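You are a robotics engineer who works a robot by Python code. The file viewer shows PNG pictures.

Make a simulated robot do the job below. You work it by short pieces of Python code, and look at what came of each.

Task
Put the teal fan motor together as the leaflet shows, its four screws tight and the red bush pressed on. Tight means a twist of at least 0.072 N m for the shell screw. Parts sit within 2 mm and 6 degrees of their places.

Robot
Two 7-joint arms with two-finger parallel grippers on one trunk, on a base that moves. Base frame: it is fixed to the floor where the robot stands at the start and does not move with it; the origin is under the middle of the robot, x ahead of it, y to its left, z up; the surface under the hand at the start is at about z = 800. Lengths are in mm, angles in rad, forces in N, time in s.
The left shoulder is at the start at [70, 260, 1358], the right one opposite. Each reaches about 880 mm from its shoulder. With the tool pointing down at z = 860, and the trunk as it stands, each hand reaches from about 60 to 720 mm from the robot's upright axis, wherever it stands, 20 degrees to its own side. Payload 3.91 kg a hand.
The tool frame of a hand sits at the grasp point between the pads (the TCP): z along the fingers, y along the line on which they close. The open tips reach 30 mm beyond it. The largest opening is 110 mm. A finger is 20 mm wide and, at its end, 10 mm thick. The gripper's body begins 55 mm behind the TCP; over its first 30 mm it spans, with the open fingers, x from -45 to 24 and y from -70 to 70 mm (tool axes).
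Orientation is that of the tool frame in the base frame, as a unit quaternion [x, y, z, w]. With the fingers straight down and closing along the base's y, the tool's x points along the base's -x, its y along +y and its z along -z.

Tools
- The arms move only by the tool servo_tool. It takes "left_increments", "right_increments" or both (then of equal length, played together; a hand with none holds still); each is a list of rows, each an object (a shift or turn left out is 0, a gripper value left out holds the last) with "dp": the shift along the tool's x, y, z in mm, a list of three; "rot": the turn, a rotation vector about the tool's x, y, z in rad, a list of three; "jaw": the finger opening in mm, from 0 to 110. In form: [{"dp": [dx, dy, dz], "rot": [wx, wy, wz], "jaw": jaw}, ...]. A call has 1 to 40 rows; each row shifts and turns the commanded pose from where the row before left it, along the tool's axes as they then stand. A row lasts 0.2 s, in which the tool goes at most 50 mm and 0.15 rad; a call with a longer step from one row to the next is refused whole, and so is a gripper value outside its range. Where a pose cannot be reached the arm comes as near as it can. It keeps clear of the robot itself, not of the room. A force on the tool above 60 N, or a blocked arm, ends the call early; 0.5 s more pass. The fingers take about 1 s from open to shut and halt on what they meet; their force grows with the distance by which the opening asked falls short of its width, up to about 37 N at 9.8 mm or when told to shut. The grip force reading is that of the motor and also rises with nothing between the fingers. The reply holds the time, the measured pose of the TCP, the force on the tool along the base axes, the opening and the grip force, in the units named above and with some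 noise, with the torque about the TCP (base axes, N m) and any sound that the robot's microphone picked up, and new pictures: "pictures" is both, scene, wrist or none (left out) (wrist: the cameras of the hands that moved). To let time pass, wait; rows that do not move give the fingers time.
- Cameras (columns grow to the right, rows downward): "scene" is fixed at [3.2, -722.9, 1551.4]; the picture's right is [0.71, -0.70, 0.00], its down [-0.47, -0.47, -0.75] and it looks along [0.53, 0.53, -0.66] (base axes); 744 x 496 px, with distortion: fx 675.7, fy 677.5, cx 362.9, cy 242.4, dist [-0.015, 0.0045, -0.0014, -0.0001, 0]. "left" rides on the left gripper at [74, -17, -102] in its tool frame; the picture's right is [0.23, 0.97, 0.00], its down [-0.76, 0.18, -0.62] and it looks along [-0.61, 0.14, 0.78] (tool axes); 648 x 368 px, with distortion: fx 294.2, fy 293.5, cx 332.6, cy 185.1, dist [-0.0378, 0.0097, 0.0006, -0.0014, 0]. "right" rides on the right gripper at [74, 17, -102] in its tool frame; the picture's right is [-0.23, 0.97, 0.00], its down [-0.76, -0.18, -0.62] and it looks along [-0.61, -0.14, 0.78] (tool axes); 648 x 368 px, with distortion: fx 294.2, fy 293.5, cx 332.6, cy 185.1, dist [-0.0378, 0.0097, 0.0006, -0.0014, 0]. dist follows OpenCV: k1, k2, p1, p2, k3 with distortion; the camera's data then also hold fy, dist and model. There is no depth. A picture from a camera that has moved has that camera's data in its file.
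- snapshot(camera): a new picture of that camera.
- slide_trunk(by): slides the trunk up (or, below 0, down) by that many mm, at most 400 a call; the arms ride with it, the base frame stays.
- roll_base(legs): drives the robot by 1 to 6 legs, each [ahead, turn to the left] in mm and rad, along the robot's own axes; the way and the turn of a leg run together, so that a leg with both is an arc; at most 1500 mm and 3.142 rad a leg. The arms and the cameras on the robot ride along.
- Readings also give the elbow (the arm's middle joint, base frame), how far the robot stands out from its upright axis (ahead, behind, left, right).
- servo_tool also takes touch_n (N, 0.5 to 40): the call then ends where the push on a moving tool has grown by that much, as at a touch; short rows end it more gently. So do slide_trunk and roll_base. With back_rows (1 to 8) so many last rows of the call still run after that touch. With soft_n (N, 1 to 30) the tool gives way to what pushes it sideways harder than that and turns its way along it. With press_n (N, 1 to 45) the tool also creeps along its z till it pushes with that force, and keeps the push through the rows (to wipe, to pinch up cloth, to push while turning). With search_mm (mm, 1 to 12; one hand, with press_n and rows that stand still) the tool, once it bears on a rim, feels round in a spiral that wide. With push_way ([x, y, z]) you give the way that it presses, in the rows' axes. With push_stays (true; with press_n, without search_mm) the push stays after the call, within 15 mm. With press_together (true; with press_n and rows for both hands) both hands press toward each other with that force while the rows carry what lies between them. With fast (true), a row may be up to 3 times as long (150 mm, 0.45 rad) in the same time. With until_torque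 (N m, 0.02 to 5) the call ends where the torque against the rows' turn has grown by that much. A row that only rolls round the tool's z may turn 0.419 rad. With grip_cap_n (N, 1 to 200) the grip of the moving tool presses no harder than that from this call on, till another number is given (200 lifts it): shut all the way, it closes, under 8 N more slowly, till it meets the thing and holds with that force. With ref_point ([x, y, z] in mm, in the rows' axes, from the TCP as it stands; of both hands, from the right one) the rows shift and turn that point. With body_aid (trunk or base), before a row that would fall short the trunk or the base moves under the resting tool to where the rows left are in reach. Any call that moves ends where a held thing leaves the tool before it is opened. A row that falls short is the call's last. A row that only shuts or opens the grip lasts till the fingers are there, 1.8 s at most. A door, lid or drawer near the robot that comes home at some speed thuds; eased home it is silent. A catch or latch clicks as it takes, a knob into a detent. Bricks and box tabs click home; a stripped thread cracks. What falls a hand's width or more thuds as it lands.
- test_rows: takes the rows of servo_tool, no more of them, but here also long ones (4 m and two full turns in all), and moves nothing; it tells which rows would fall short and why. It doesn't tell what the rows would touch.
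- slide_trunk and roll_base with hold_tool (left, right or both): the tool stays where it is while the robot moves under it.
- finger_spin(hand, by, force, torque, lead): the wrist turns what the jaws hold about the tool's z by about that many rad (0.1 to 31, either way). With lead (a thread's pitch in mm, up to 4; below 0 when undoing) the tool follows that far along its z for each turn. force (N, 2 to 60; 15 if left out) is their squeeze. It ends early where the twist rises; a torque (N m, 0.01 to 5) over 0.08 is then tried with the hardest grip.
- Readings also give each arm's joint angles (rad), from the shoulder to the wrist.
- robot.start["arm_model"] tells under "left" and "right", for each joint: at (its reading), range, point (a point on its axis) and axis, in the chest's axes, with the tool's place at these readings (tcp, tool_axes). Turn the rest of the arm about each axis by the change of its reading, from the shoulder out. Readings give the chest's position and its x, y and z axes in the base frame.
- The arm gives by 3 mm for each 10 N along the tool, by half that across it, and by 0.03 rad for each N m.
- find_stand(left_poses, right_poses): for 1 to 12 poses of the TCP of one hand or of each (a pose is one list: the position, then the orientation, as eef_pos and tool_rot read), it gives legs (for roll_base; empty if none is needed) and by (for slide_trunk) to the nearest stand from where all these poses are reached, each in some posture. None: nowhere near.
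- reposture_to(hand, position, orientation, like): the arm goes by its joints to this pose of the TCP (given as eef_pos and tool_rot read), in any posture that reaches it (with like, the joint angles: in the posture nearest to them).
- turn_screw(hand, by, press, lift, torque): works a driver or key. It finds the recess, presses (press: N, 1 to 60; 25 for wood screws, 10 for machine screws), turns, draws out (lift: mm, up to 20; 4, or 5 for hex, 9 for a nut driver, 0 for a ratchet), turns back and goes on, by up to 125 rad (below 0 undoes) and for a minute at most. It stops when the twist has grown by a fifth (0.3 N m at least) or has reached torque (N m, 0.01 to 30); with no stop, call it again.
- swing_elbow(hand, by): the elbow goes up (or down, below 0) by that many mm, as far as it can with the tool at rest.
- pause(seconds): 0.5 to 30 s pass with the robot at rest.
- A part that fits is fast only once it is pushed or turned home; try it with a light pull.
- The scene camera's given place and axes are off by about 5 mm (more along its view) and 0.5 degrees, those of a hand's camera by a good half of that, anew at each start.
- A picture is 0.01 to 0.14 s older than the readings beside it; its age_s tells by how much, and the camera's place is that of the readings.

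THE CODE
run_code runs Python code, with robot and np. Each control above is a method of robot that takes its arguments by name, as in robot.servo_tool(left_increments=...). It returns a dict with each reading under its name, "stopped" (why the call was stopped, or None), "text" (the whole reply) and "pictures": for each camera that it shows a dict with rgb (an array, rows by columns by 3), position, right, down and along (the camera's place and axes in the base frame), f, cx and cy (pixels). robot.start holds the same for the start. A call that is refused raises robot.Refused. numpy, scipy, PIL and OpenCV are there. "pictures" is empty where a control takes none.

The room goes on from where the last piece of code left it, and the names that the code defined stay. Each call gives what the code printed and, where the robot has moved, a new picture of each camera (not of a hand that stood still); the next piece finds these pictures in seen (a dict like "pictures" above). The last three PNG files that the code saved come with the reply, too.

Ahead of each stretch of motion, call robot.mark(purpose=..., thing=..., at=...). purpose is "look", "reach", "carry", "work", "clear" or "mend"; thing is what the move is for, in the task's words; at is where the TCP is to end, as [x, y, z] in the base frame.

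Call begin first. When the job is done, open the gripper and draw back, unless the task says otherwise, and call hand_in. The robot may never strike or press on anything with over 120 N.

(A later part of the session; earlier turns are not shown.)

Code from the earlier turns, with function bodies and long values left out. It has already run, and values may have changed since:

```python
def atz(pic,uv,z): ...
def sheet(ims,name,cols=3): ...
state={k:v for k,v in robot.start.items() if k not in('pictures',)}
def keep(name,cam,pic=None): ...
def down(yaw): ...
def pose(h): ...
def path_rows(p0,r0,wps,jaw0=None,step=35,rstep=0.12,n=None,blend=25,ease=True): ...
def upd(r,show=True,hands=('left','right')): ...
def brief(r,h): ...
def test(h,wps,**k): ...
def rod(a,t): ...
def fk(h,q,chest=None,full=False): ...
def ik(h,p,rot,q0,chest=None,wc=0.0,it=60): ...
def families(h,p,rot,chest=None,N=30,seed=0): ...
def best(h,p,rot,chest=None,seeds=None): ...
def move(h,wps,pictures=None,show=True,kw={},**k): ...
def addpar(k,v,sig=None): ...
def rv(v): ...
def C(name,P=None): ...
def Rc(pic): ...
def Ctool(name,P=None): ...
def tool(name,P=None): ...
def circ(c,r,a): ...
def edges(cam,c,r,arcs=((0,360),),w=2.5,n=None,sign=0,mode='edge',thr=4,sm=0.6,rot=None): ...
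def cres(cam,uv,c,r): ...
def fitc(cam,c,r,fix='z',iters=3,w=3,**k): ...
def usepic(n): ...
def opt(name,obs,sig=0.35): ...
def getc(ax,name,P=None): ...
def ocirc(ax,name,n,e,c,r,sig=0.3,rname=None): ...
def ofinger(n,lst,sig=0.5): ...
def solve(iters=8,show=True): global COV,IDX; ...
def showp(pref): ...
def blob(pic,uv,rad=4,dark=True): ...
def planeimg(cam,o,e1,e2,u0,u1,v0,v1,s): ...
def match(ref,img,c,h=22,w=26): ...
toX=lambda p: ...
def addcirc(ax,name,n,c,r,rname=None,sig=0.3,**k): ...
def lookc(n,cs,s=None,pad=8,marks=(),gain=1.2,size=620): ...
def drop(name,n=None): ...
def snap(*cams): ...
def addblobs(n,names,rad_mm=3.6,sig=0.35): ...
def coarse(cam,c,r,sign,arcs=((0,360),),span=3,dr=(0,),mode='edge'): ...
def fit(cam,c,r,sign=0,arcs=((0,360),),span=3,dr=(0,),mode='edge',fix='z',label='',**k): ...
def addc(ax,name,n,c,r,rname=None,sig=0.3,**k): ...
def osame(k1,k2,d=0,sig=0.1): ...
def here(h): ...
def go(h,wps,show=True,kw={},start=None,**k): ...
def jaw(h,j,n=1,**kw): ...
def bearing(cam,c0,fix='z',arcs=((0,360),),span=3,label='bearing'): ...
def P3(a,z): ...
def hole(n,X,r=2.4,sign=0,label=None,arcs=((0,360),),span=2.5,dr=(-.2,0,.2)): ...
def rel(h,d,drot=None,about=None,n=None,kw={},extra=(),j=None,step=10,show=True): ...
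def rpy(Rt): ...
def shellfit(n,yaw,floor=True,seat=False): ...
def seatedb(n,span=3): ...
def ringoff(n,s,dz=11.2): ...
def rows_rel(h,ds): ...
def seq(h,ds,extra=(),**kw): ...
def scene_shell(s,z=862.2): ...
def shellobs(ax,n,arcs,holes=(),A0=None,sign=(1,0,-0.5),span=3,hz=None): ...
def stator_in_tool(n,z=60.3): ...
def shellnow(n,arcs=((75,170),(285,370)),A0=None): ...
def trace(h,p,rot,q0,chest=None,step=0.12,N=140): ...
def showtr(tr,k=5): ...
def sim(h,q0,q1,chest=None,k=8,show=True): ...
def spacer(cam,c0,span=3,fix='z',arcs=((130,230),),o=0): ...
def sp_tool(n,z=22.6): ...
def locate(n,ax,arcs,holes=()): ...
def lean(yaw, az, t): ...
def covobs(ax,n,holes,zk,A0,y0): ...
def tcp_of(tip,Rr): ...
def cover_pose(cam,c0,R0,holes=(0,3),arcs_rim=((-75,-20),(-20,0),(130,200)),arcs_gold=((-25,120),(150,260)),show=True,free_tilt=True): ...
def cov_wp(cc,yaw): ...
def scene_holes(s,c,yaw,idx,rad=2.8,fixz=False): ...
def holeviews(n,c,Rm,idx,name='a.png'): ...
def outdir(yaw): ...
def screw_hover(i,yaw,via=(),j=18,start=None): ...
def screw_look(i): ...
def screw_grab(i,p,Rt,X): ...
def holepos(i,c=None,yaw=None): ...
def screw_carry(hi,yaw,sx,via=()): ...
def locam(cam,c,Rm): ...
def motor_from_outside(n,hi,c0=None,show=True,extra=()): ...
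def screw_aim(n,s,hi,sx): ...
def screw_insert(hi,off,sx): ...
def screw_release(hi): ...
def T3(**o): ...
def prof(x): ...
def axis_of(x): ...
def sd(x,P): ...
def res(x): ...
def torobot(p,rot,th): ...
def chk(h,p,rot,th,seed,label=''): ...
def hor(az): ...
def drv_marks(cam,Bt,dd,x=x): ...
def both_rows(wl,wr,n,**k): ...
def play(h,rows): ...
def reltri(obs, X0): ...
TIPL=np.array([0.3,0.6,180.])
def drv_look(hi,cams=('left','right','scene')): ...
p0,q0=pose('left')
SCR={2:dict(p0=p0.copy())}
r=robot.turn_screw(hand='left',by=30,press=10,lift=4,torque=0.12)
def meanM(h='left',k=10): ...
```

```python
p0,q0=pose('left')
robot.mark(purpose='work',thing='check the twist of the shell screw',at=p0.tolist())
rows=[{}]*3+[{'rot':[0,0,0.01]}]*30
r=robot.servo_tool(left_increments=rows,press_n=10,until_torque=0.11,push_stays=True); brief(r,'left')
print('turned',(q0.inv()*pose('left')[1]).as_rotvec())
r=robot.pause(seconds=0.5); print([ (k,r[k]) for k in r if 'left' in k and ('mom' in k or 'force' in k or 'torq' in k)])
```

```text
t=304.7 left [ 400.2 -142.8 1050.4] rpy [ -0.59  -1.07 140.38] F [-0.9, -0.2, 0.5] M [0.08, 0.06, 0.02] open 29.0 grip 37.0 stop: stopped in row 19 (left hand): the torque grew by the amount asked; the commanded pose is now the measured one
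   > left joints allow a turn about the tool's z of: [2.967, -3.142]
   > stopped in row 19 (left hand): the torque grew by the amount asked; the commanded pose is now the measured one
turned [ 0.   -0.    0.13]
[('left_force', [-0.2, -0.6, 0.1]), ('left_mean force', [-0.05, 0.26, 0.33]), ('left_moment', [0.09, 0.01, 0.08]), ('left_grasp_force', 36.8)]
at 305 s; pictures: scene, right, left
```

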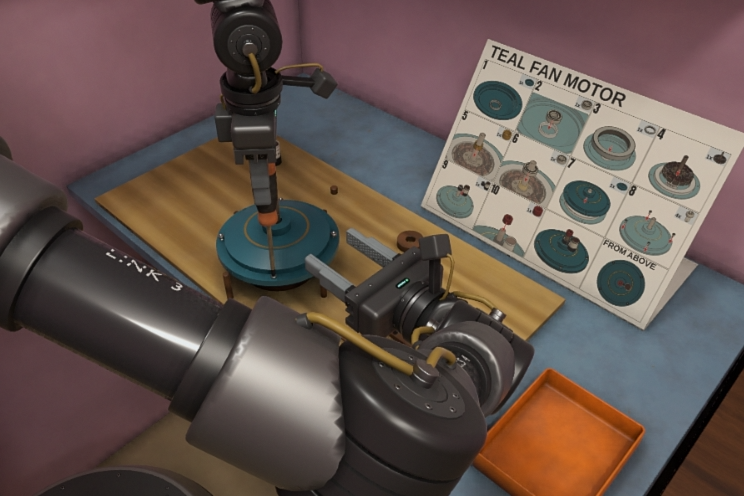

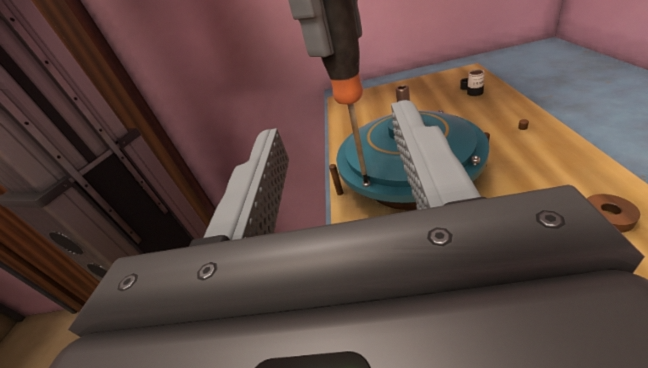

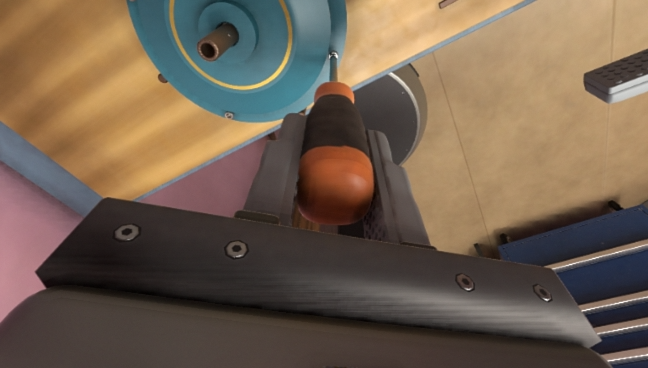

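```python
def drv_goto(hi,yaw,via=(),z=1061.5):
    p,q=pose('left'); Rn=down(yaw); T=holepos(hi)-Rn.apply([TIPL[0],TIPL[1],0]); T[2]=z
    up=q.apply([0,0,-1.])
    wps=[(p+14*up,q)]+list(via)+[(T+[0,0,16],Rn),(T,Rn)]
    rows=path_rows(p,q,wps,step=24,rstep=0.14,blend=12)
    worst=1e9
    for pp,qq in play('left',rows):
        t=pp+qq.apply([0,0,183.]); rr=np.linalg.norm(t[:2]-[459.8,-77.8])
        top=945 if rr<16 else 902 if rr<30 else 889 if rr<60 else 889-(rr-60)*0.6 if rr<82.5 else 0
        worst=min(worst,t[2]-top)
    tx=robot.test_rows(left_increments=rows)['text']; print(len(rows),tx,'least tip clearance %.1f'%worst)
    assert 'fall short' not in tx and worst>4
    robot.mark(purpose='carry',thing='screwdriver to the next shell screw',at=T.tolist())
    r=robot.servo_tool(left_increments=rows); brief(r,'left'); print(state['left_joint angles'],state['left_elbow'])
p,q=pose('left')
c=np.array([459.8,-77.8,0]); side=np.array([-0.73,0.68,0])
drv_goto(0,-115,via=[(np.array([402,-132,1088.]),down(-212)),(c+38*side+[0,0,1100],down(-168)),(np.array([508,-17,1090.]),down(-122))])
nl,nr,s=drv_look(0)
```

```text
17 every row is in reach least tip clearance 20.4
t=309.1 left [ 518.7  -15.7 1059.3] rpy [   0.42   -0.4  -114.91] F [-0.1, -0.4, -0.4] M [0.01, 0.03, 0.0] open 29.0 grip 37.0 stop: None
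   > left joints allow a turn about the tool's z of: [4.538, -1.745]
[1.742, 0.26, -1.972, 1.763, -1.182, 0.091, 1.309] [509.3, 209.4, 1408.0]
pics ['L29', 'R64', 'S53']
model head - tip [-1.82  0.25 -5.59] tilt [   0.43   -0.42 -114.91]
at 309 s; pictures: scene, right, left, a.png
```

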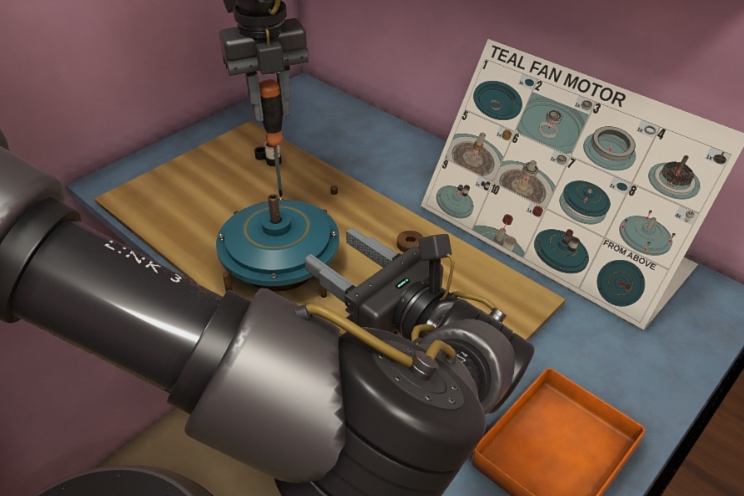

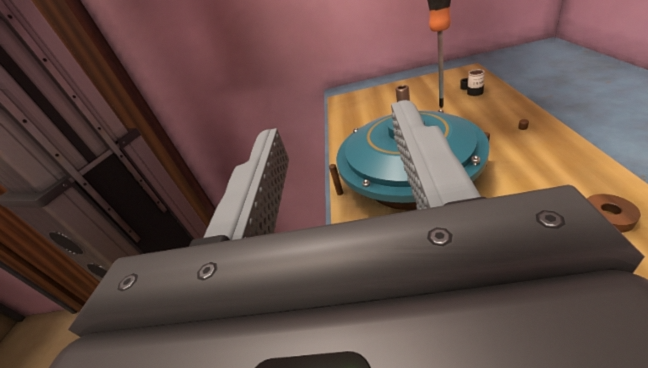

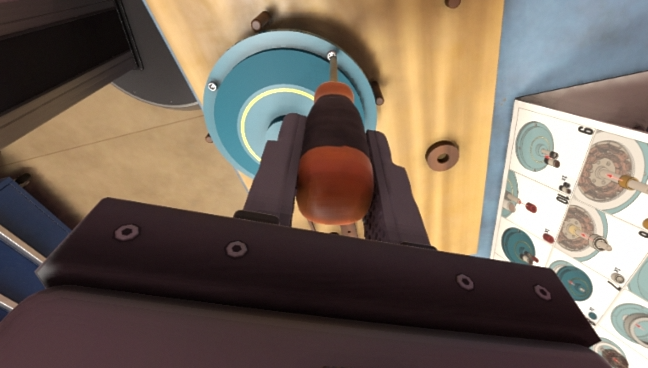

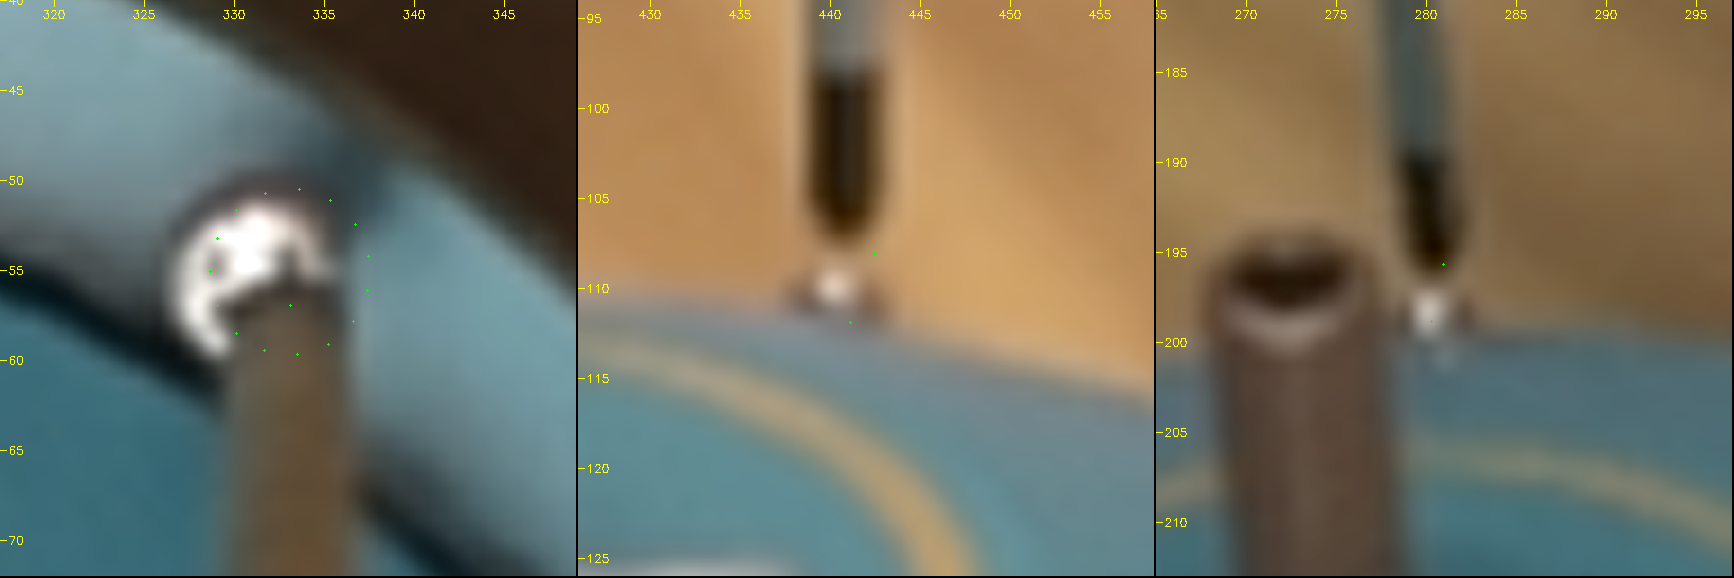

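```python
rel('left',(-1.6,0.35,0.5),n=1)
nl,nr,s=drv_look(0)
```

```text
t=309.6 left [ 516.9  -14.1 1060.4] rpy [   0.42   -0.4  -115.01] F [0.1, 0.7, -1.4] M [-0.02, -0.02, 0.01] open 29.0 grip 37.1 stop: None
   > left joints allow a turn about the tool's z of: [4.538, -1.745]
   moved [-1.8  1.6  1.1]
pics ['L30', 'R65', 'S54']
model head - tip [ 0.35 -0.07 -7.1 ] tilt [   0.37   -0.45 -114.95]
at 310 s; pictures: scene, right, a.png
```

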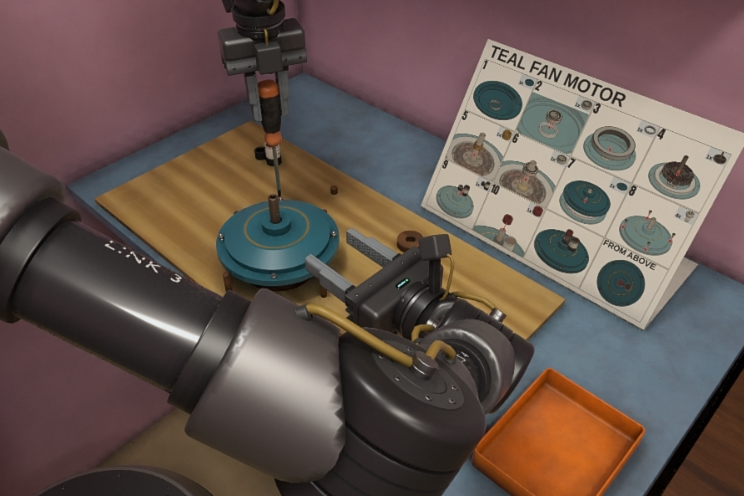

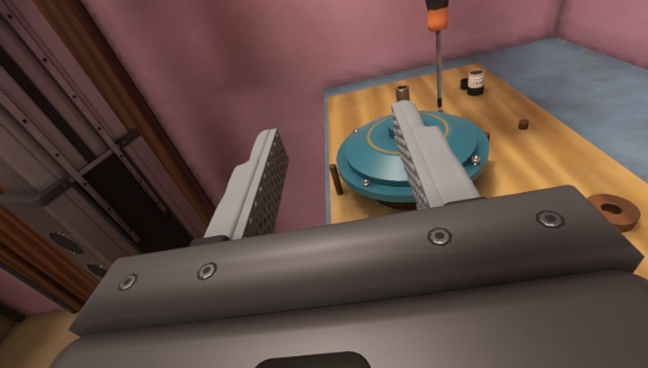

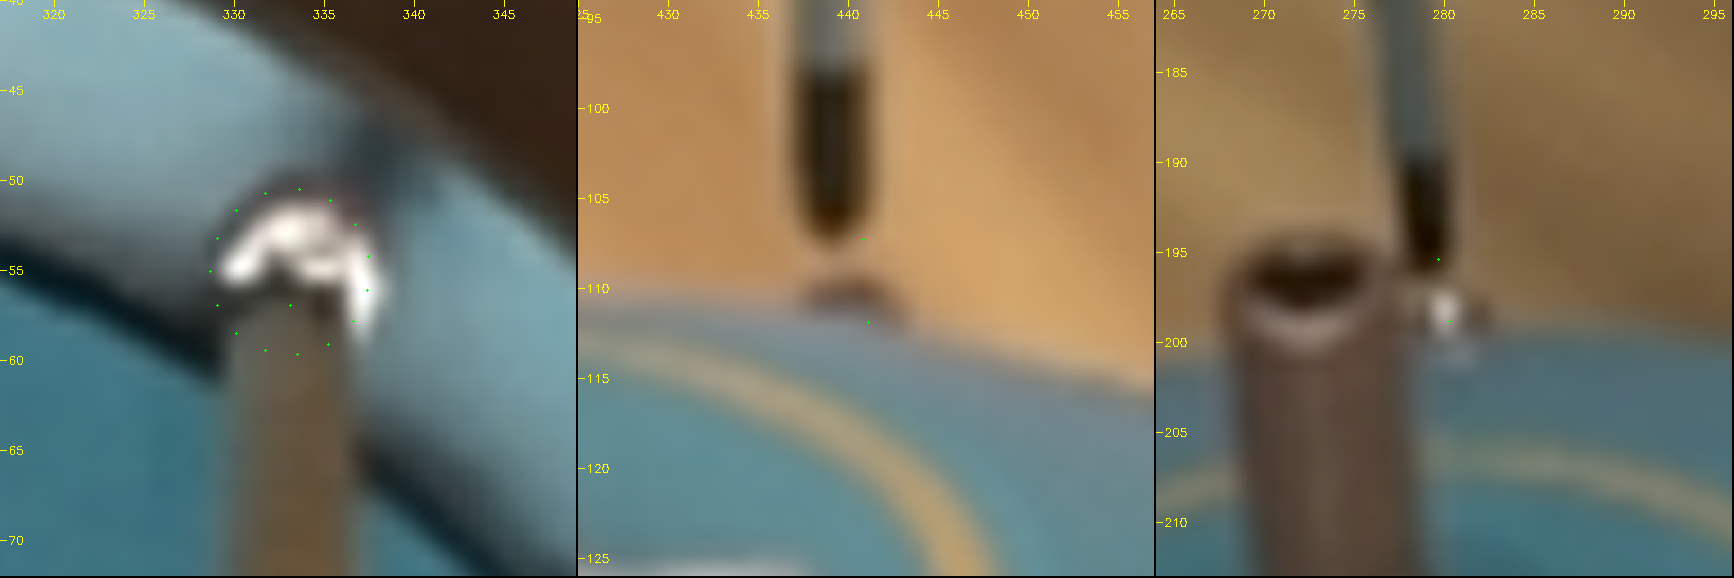

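```python
def drive(hi,name,by=45):
    p0,q0=pose('left')
    robot.mark(purpose='work',thing='tighten shell screw (%s)'%name,at=P3(p0,1050).tolist())
    r=robot.turn_screw(hand='left',by=by,press=10,lift=4,torque=0.12); brief(r,'left'); print(state['left_joint angles'],state['left_elbow'])
    SCR.setdefault(hi,{}).setdefault('log',[]).append((r.get('turned'),r['stopped'],pose('left')[0][2]))
    print(SCR[hi]['log']); return drv_look(hi)
nl,nr,s=drive(0,'far left')
```

```text
t=368.3 left [ 519.2  -15.7 1056.7] rpy [ 0.07 -0.51 37.2 ] F [0.8, -0.9, -0.5] M [0.01, -0.01, 0.01] open 29.0 grip 36.9 stop: None
   > turned: 16.895
[1.955, 0.12, -2.344, 1.803, -0.801, 0.216, -2.192] [484.8, 167.2, 1475.7]
[(16.895, None, np.float64(1056.7))]
pics ['L31', 'R66', 'S55']
model head - tip [ 0.47 -1.06 -3.51] tilt [ 0.   -0.46 37.22]
at 368 s; pictures: scene, left, a.png
```

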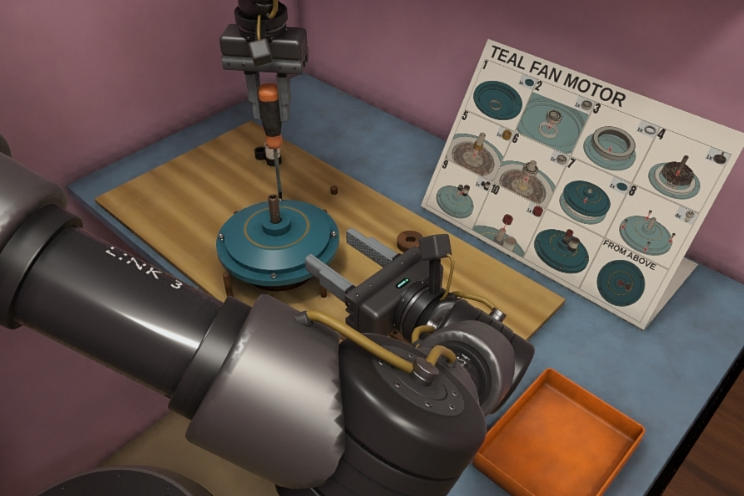

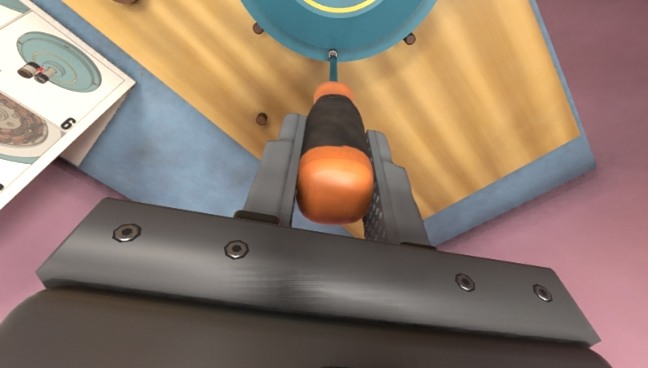

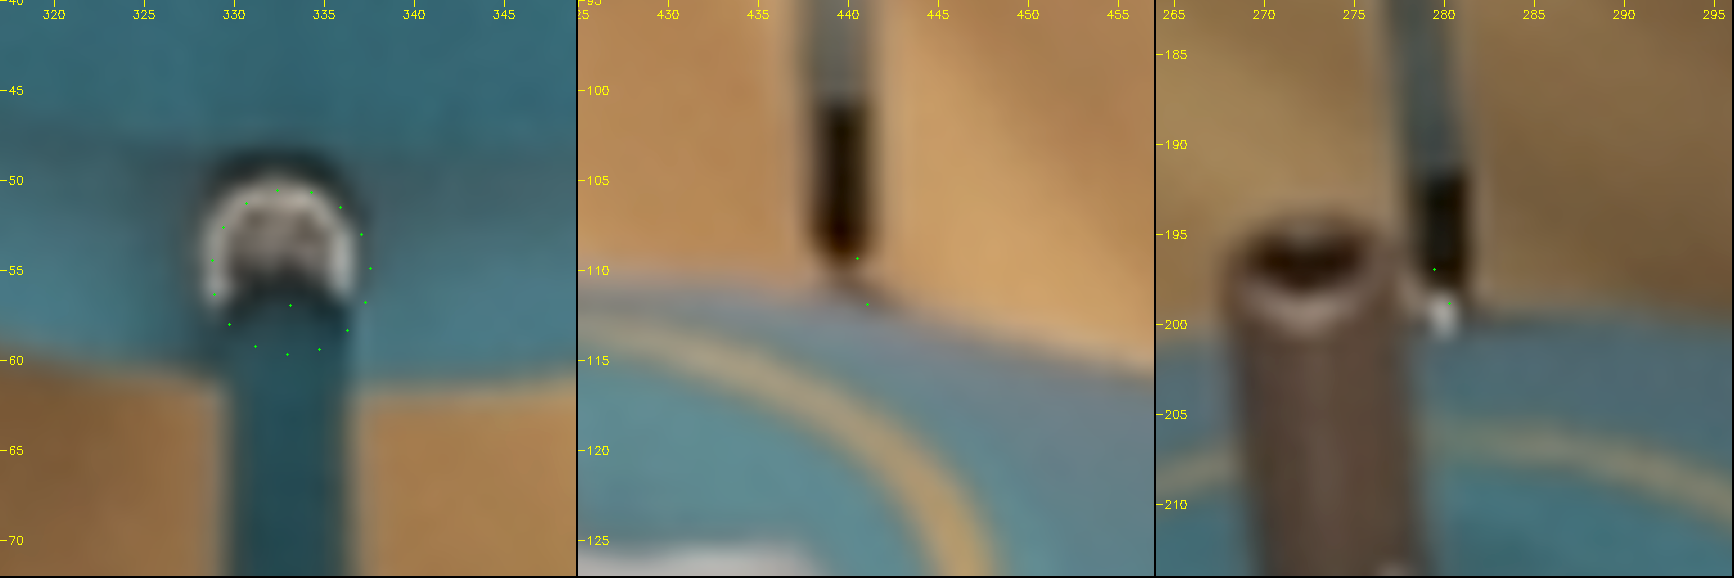

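```python
nl,nr,s=drive(0,'far left',by=30)
```

```text
t=399.9 left [ 520.1  -15.2 1049.5] rpy [ 0.41  0.01 64.17] F [-1.4, -0.7, -0.1] M [-0.09, 0.1, 0.0] open 29.0 grip 37.2 stop: the twist has grown
   > turned: 8.866
   > stopped: the twist has grown
[1.855, 0.188, -2.192, 1.77, -0.969, 0.175, -1.792] [502.3, 185.5, 1439.7]
[(16.895, None, np.float64(1056.7)), (8.866, 'the twist has grown', np.float64(1049.5))]
pics ['L32', 'R67', 'S56']
model head - tip [ 0.95 -1.18  3.91] tilt [ 0.33  0.02 64.19]
at 400 s; pictures: scene, right, left, a.png
```

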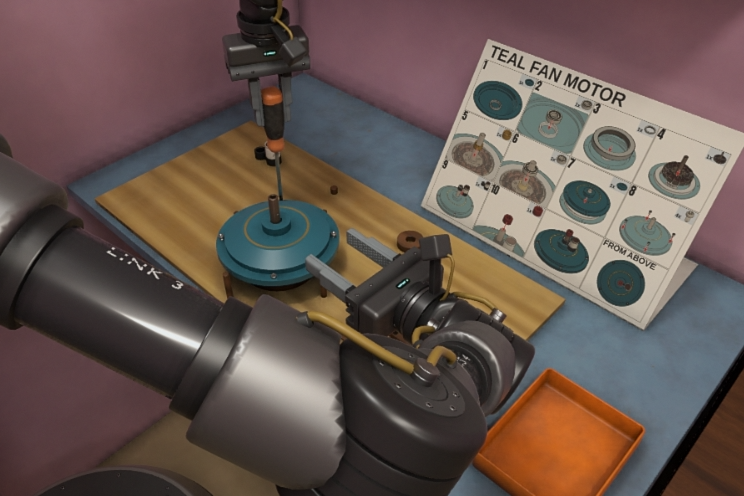

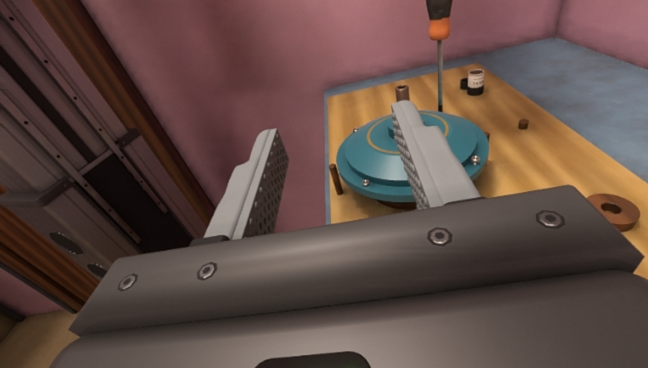

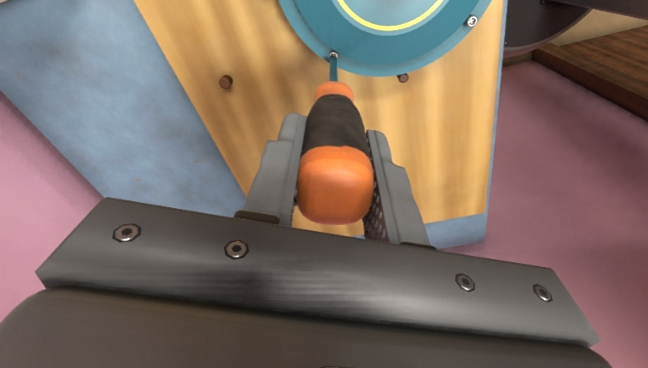

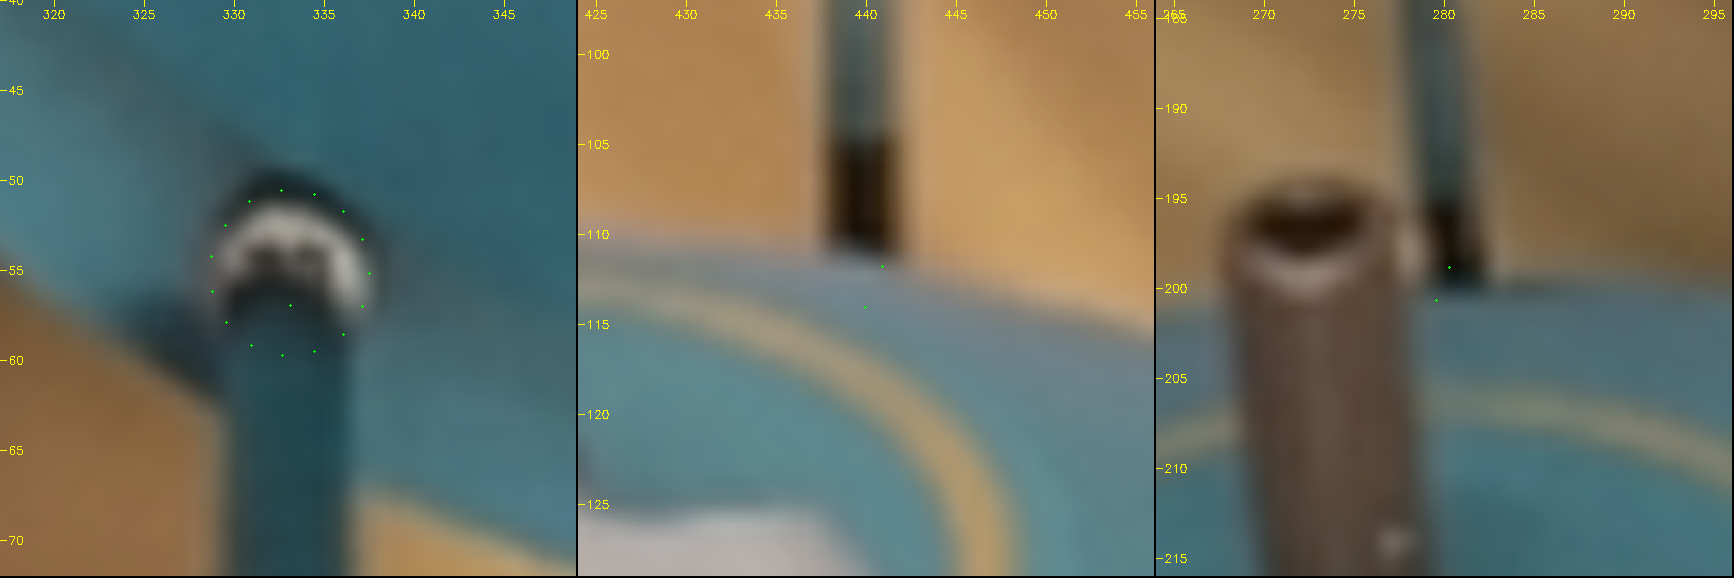

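```python
drv_goto(3,-215,via=[(np.array([508,-15,1082.]),down(-284)),(np.array([410,-18,1084.]),down(-222))])
nl,nr,s=drv_look(3)
```

```text
14 every row is in reach least tip clearance 11.8
t=403.1 left [ 396.2  -18.  1060. ] rpy [ -0.36   0.37 144.72] F [0.3, 0.2, -0.7] M [-0.01, 0.02, 0.0] open 29.0 grip 37.1 stop: None
   > left joints allow a turn about the tool's z of: [2.967, -2.967]
[1.81, 0.14, -1.995, 2.164, -1.126, -0.019, 0.04] [496.8, 165.6, 1430.7]
pics ['L33', 'R68', 'S57']
model head - tip [-1.75 -3.07 -7.23] tilt [ -0.49   0.27 144.69]
at 403 s; pictures: scene, left, a.png
```

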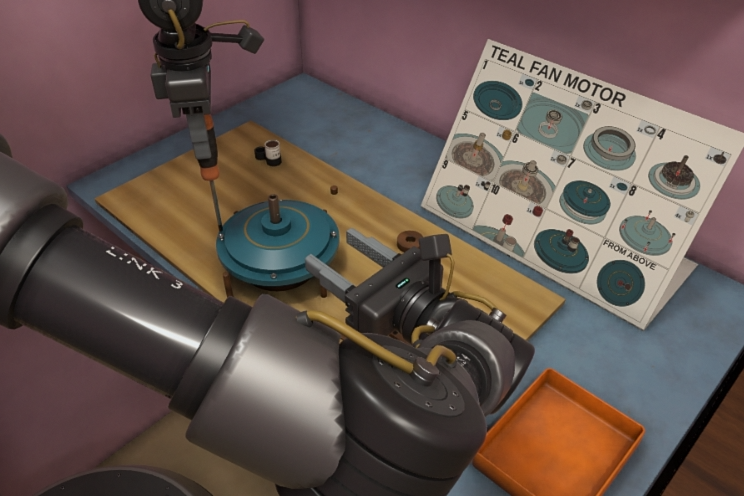

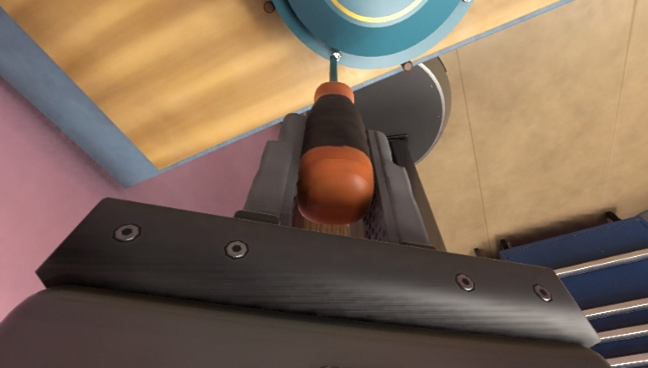

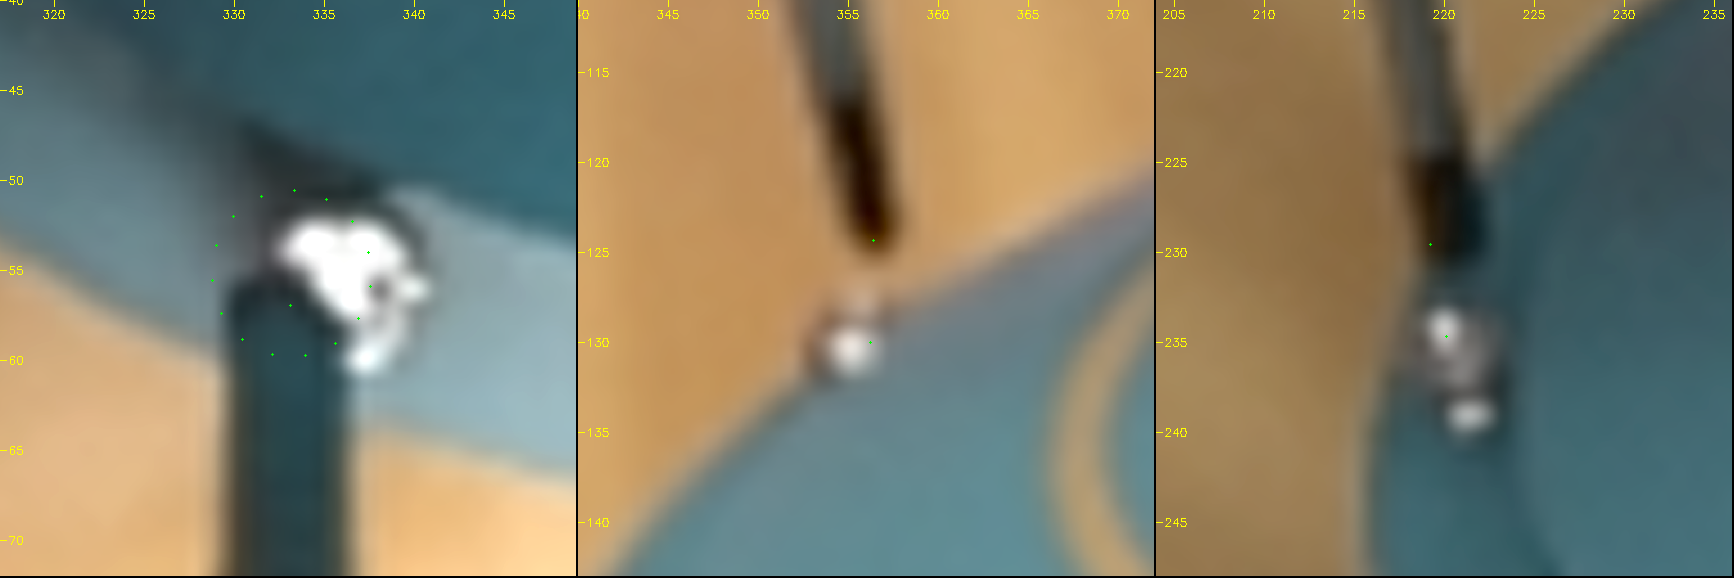

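```python
def head_off(nl,uv,gap=5):
    pl_,Rl_=tool(nl); tp=pl_+Rl_@TIPL; X=atz(C(nl),np.array(uv,float),tp[2]-gap); print('head - tip',X-tp); return X-tp
d=head_off(nl,(336.3,56.5))
rel('left',(0.9*d[0],0.9*d[1],0),n=2)
nl,nr,s=drv_look(3)
```

```text
head - tip [-1.89 -2.37 -5.  ]
t=403.8 left [ 394.7  -20.8 1060.5] rpy [ -0.57   0.3  145.19] F [0.3, -0.1, -1.8] M [-0.01, 0.0, -0.03] open 29.0 grip 36.6 stop: None
   > left joints allow a turn about the tool's z of: [2.967, -2.967]
   moved [-1.5 -2.8  0.5]
pics ['L34', 'R69', 'S58']
model head - tip [-0.07  1.38 -6.76] tilt [ -0.47   0.25 145.14]
at 404 s; pictures: scene, right, a.png
```

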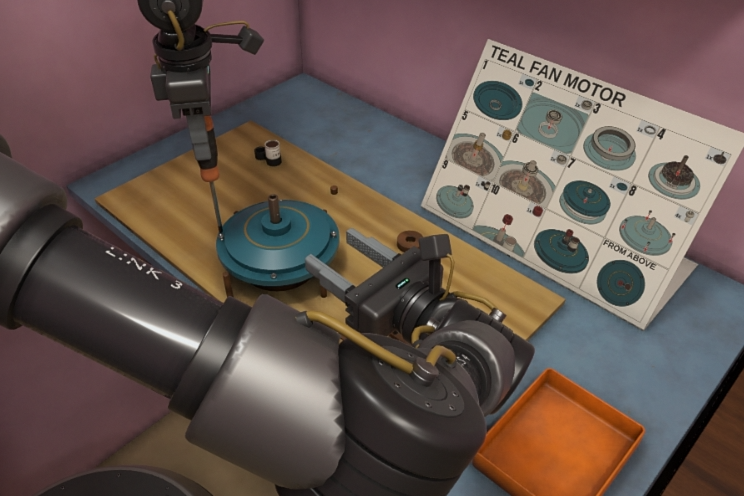

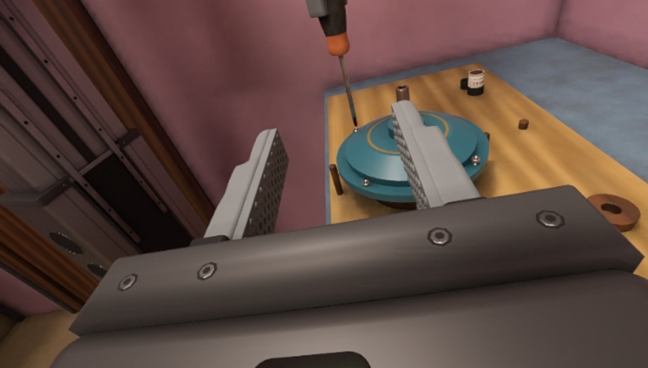

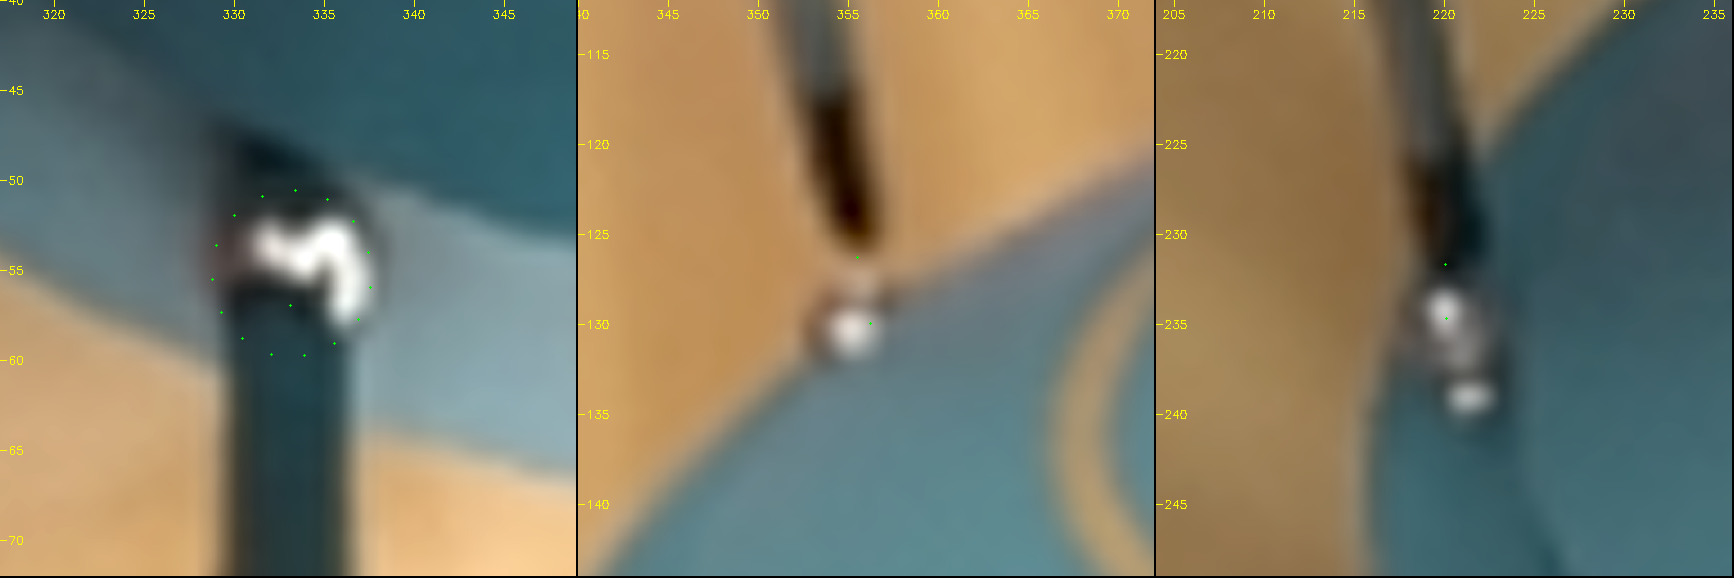

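```python
nl,nr,s=drive(3,'near left')
```

```text
t=460.5 left [ 395.1  -19.3 1057.6] rpy [ 0.24 -0.95 12.4 ] F [-0.3, 0.1, -0.5] M [-0.01, -0.02, 0.0] open 28.9 grip 36.8 stop: None
   > turned: 13.422
[1.765, 0.14, -1.951, 2.154, -1.187, -0.037, -2.269] [501.0, 161.2, 1416.0]
[(13.422, None, np.float64(1057.6))]
pics ['L35', 'R70', 'S59']
model head - tip [ 0.33  0.4  -3.54] tilt [ 0.08 -0.92 12.44]
at 460 s; pictures: scene, left, a.png
```

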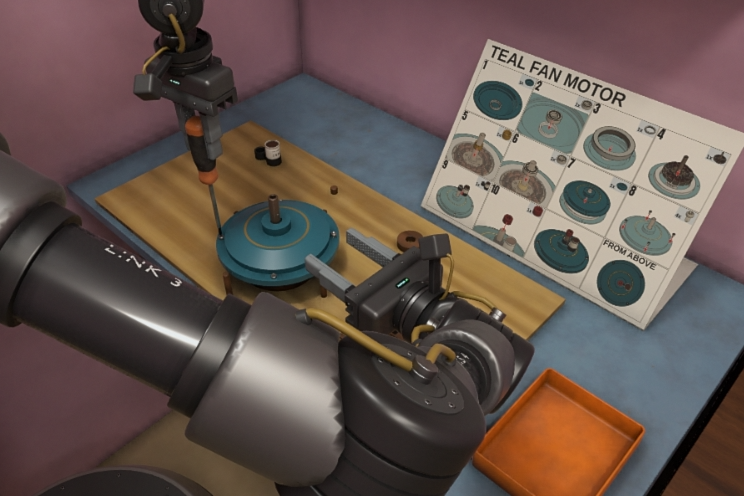

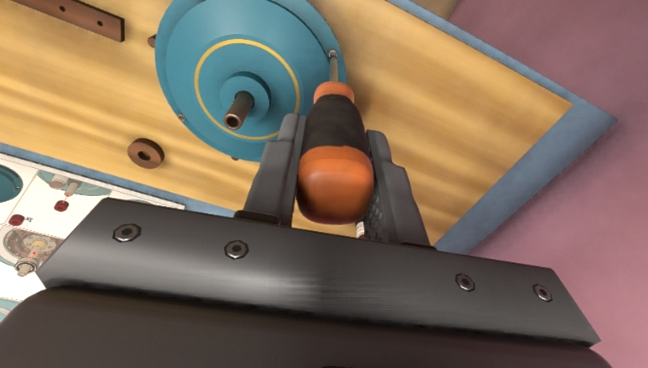

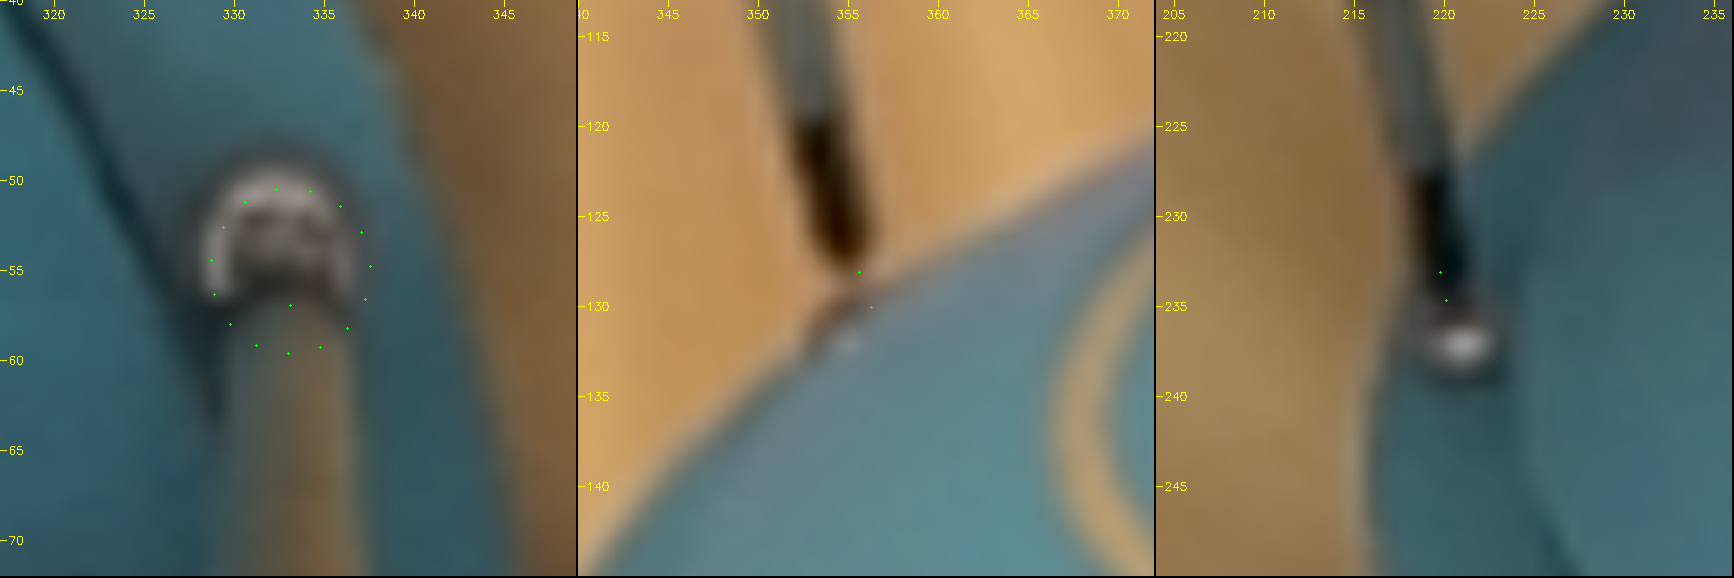

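```python
nl,nr,s=drive(3,'near left',by=30)
```

```text
t=500.5 left [ 396.   -19.6 1050.3] rpy [-0.33 -0.62 74.89] F [-0.2, 1.2, 0.7] M [0.06, 0.0, -0.04] open 28.9 grip 36.6 stop: the twist has grown
   > turned: 11.641
   > stopped: the twist has grown
[1.758, 0.138, -1.97, 2.145, -1.169, -0.044, -1.189] [502.7, 162.7, 1411.6]
[(13.422, None, np.float64(1057.6)), (11.641, 'the twist has grown', np.float64(1050.3))]
pics ['L36', 'R71', 'S60']
model head - tip [ 0.56 -0.87  3.93] tilt [-0.33 -0.59 74.79]
at 501 s; pictures: scene, right, left, a.png
```

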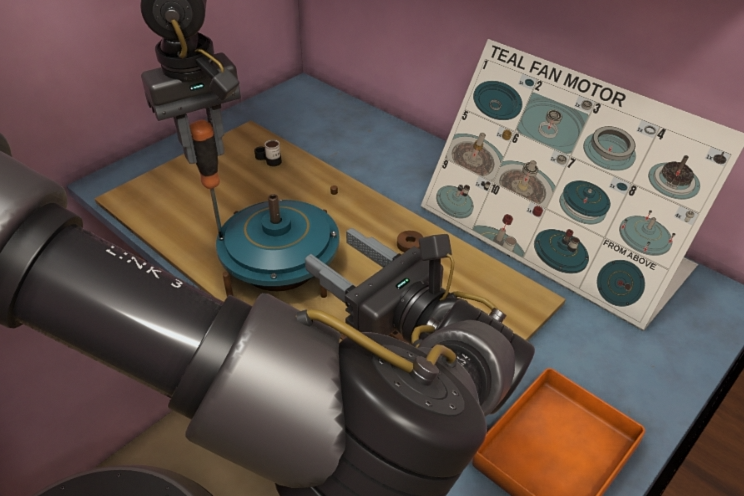

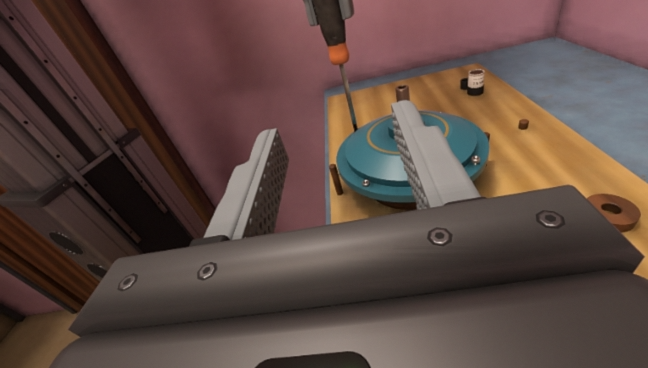

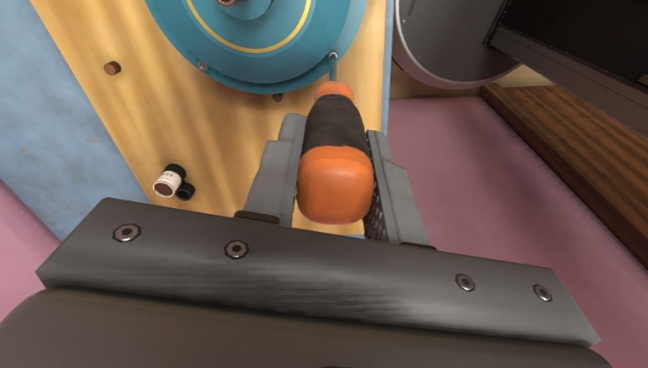

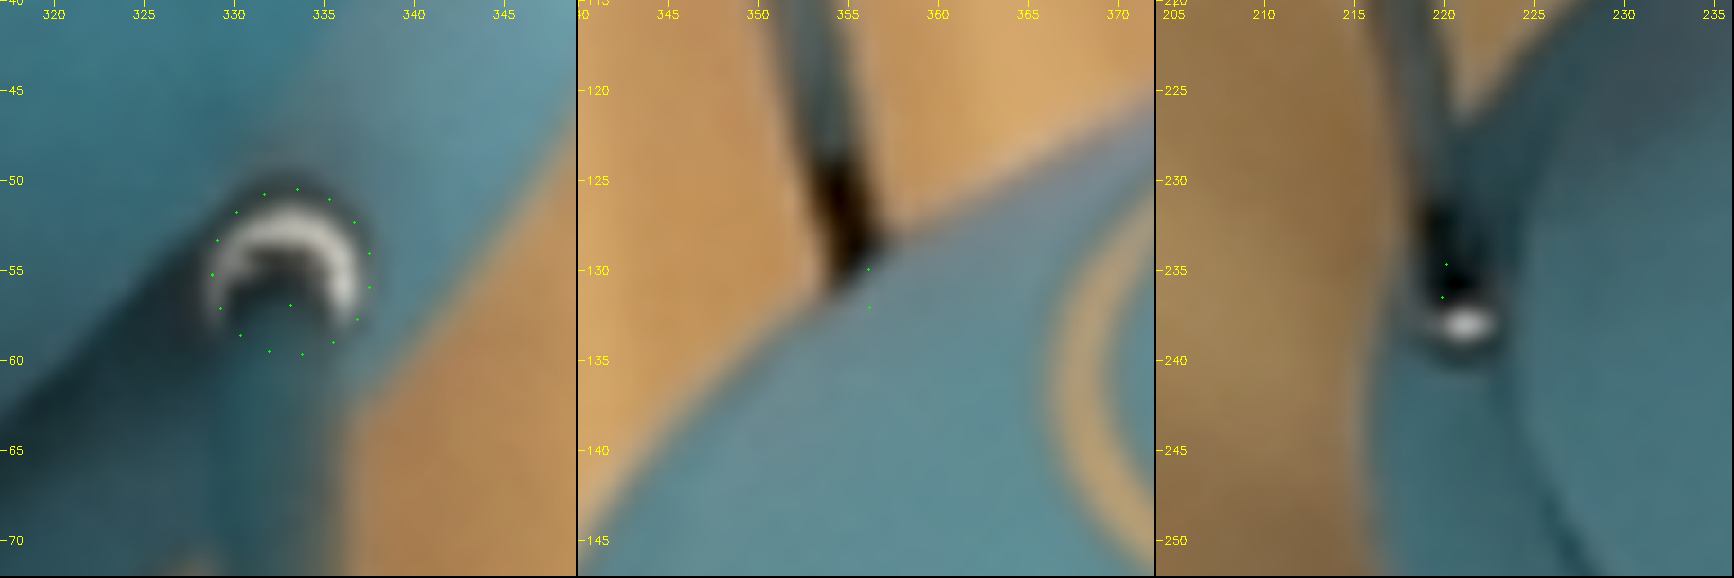

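```python
side=np.array([0.68,0.73,0]); c=np.array([459.8,-77.8,0])
drv_goto(1,-170,via=[(np.array([408,-19,1088.]),down(-274)),(c+38*side+[0,0,1100],down(-220)),(np.array([521,-126,1090.]),down(-177))])
nl,nr,s=drv_look(1)
```

```text
18 every row is in reach least tip clearance 19.4
t=504.6 left [ 521.5 -136.  1060.4] rpy [   0.24    0.09 -170.13] F [0.7, 0.3, -1.2] M [-0.02, -0.01, 0.03] open 28.9 grip 36.6 stop: None
   > left joints allow a turn about the tool's z of: [3.665, -2.793]
[1.731, -0.066, -1.972, 1.363, -1.196, 0.237, 0.3] [481.8, 88.0, 1399.9]
pics ['L37', 'R72', 'S61']
model head - tip [-0.47  0.57 -8.69] tilt [   0.2     0.06 -170.04]
at 505 s; pictures: scene, right, left, a.png
```

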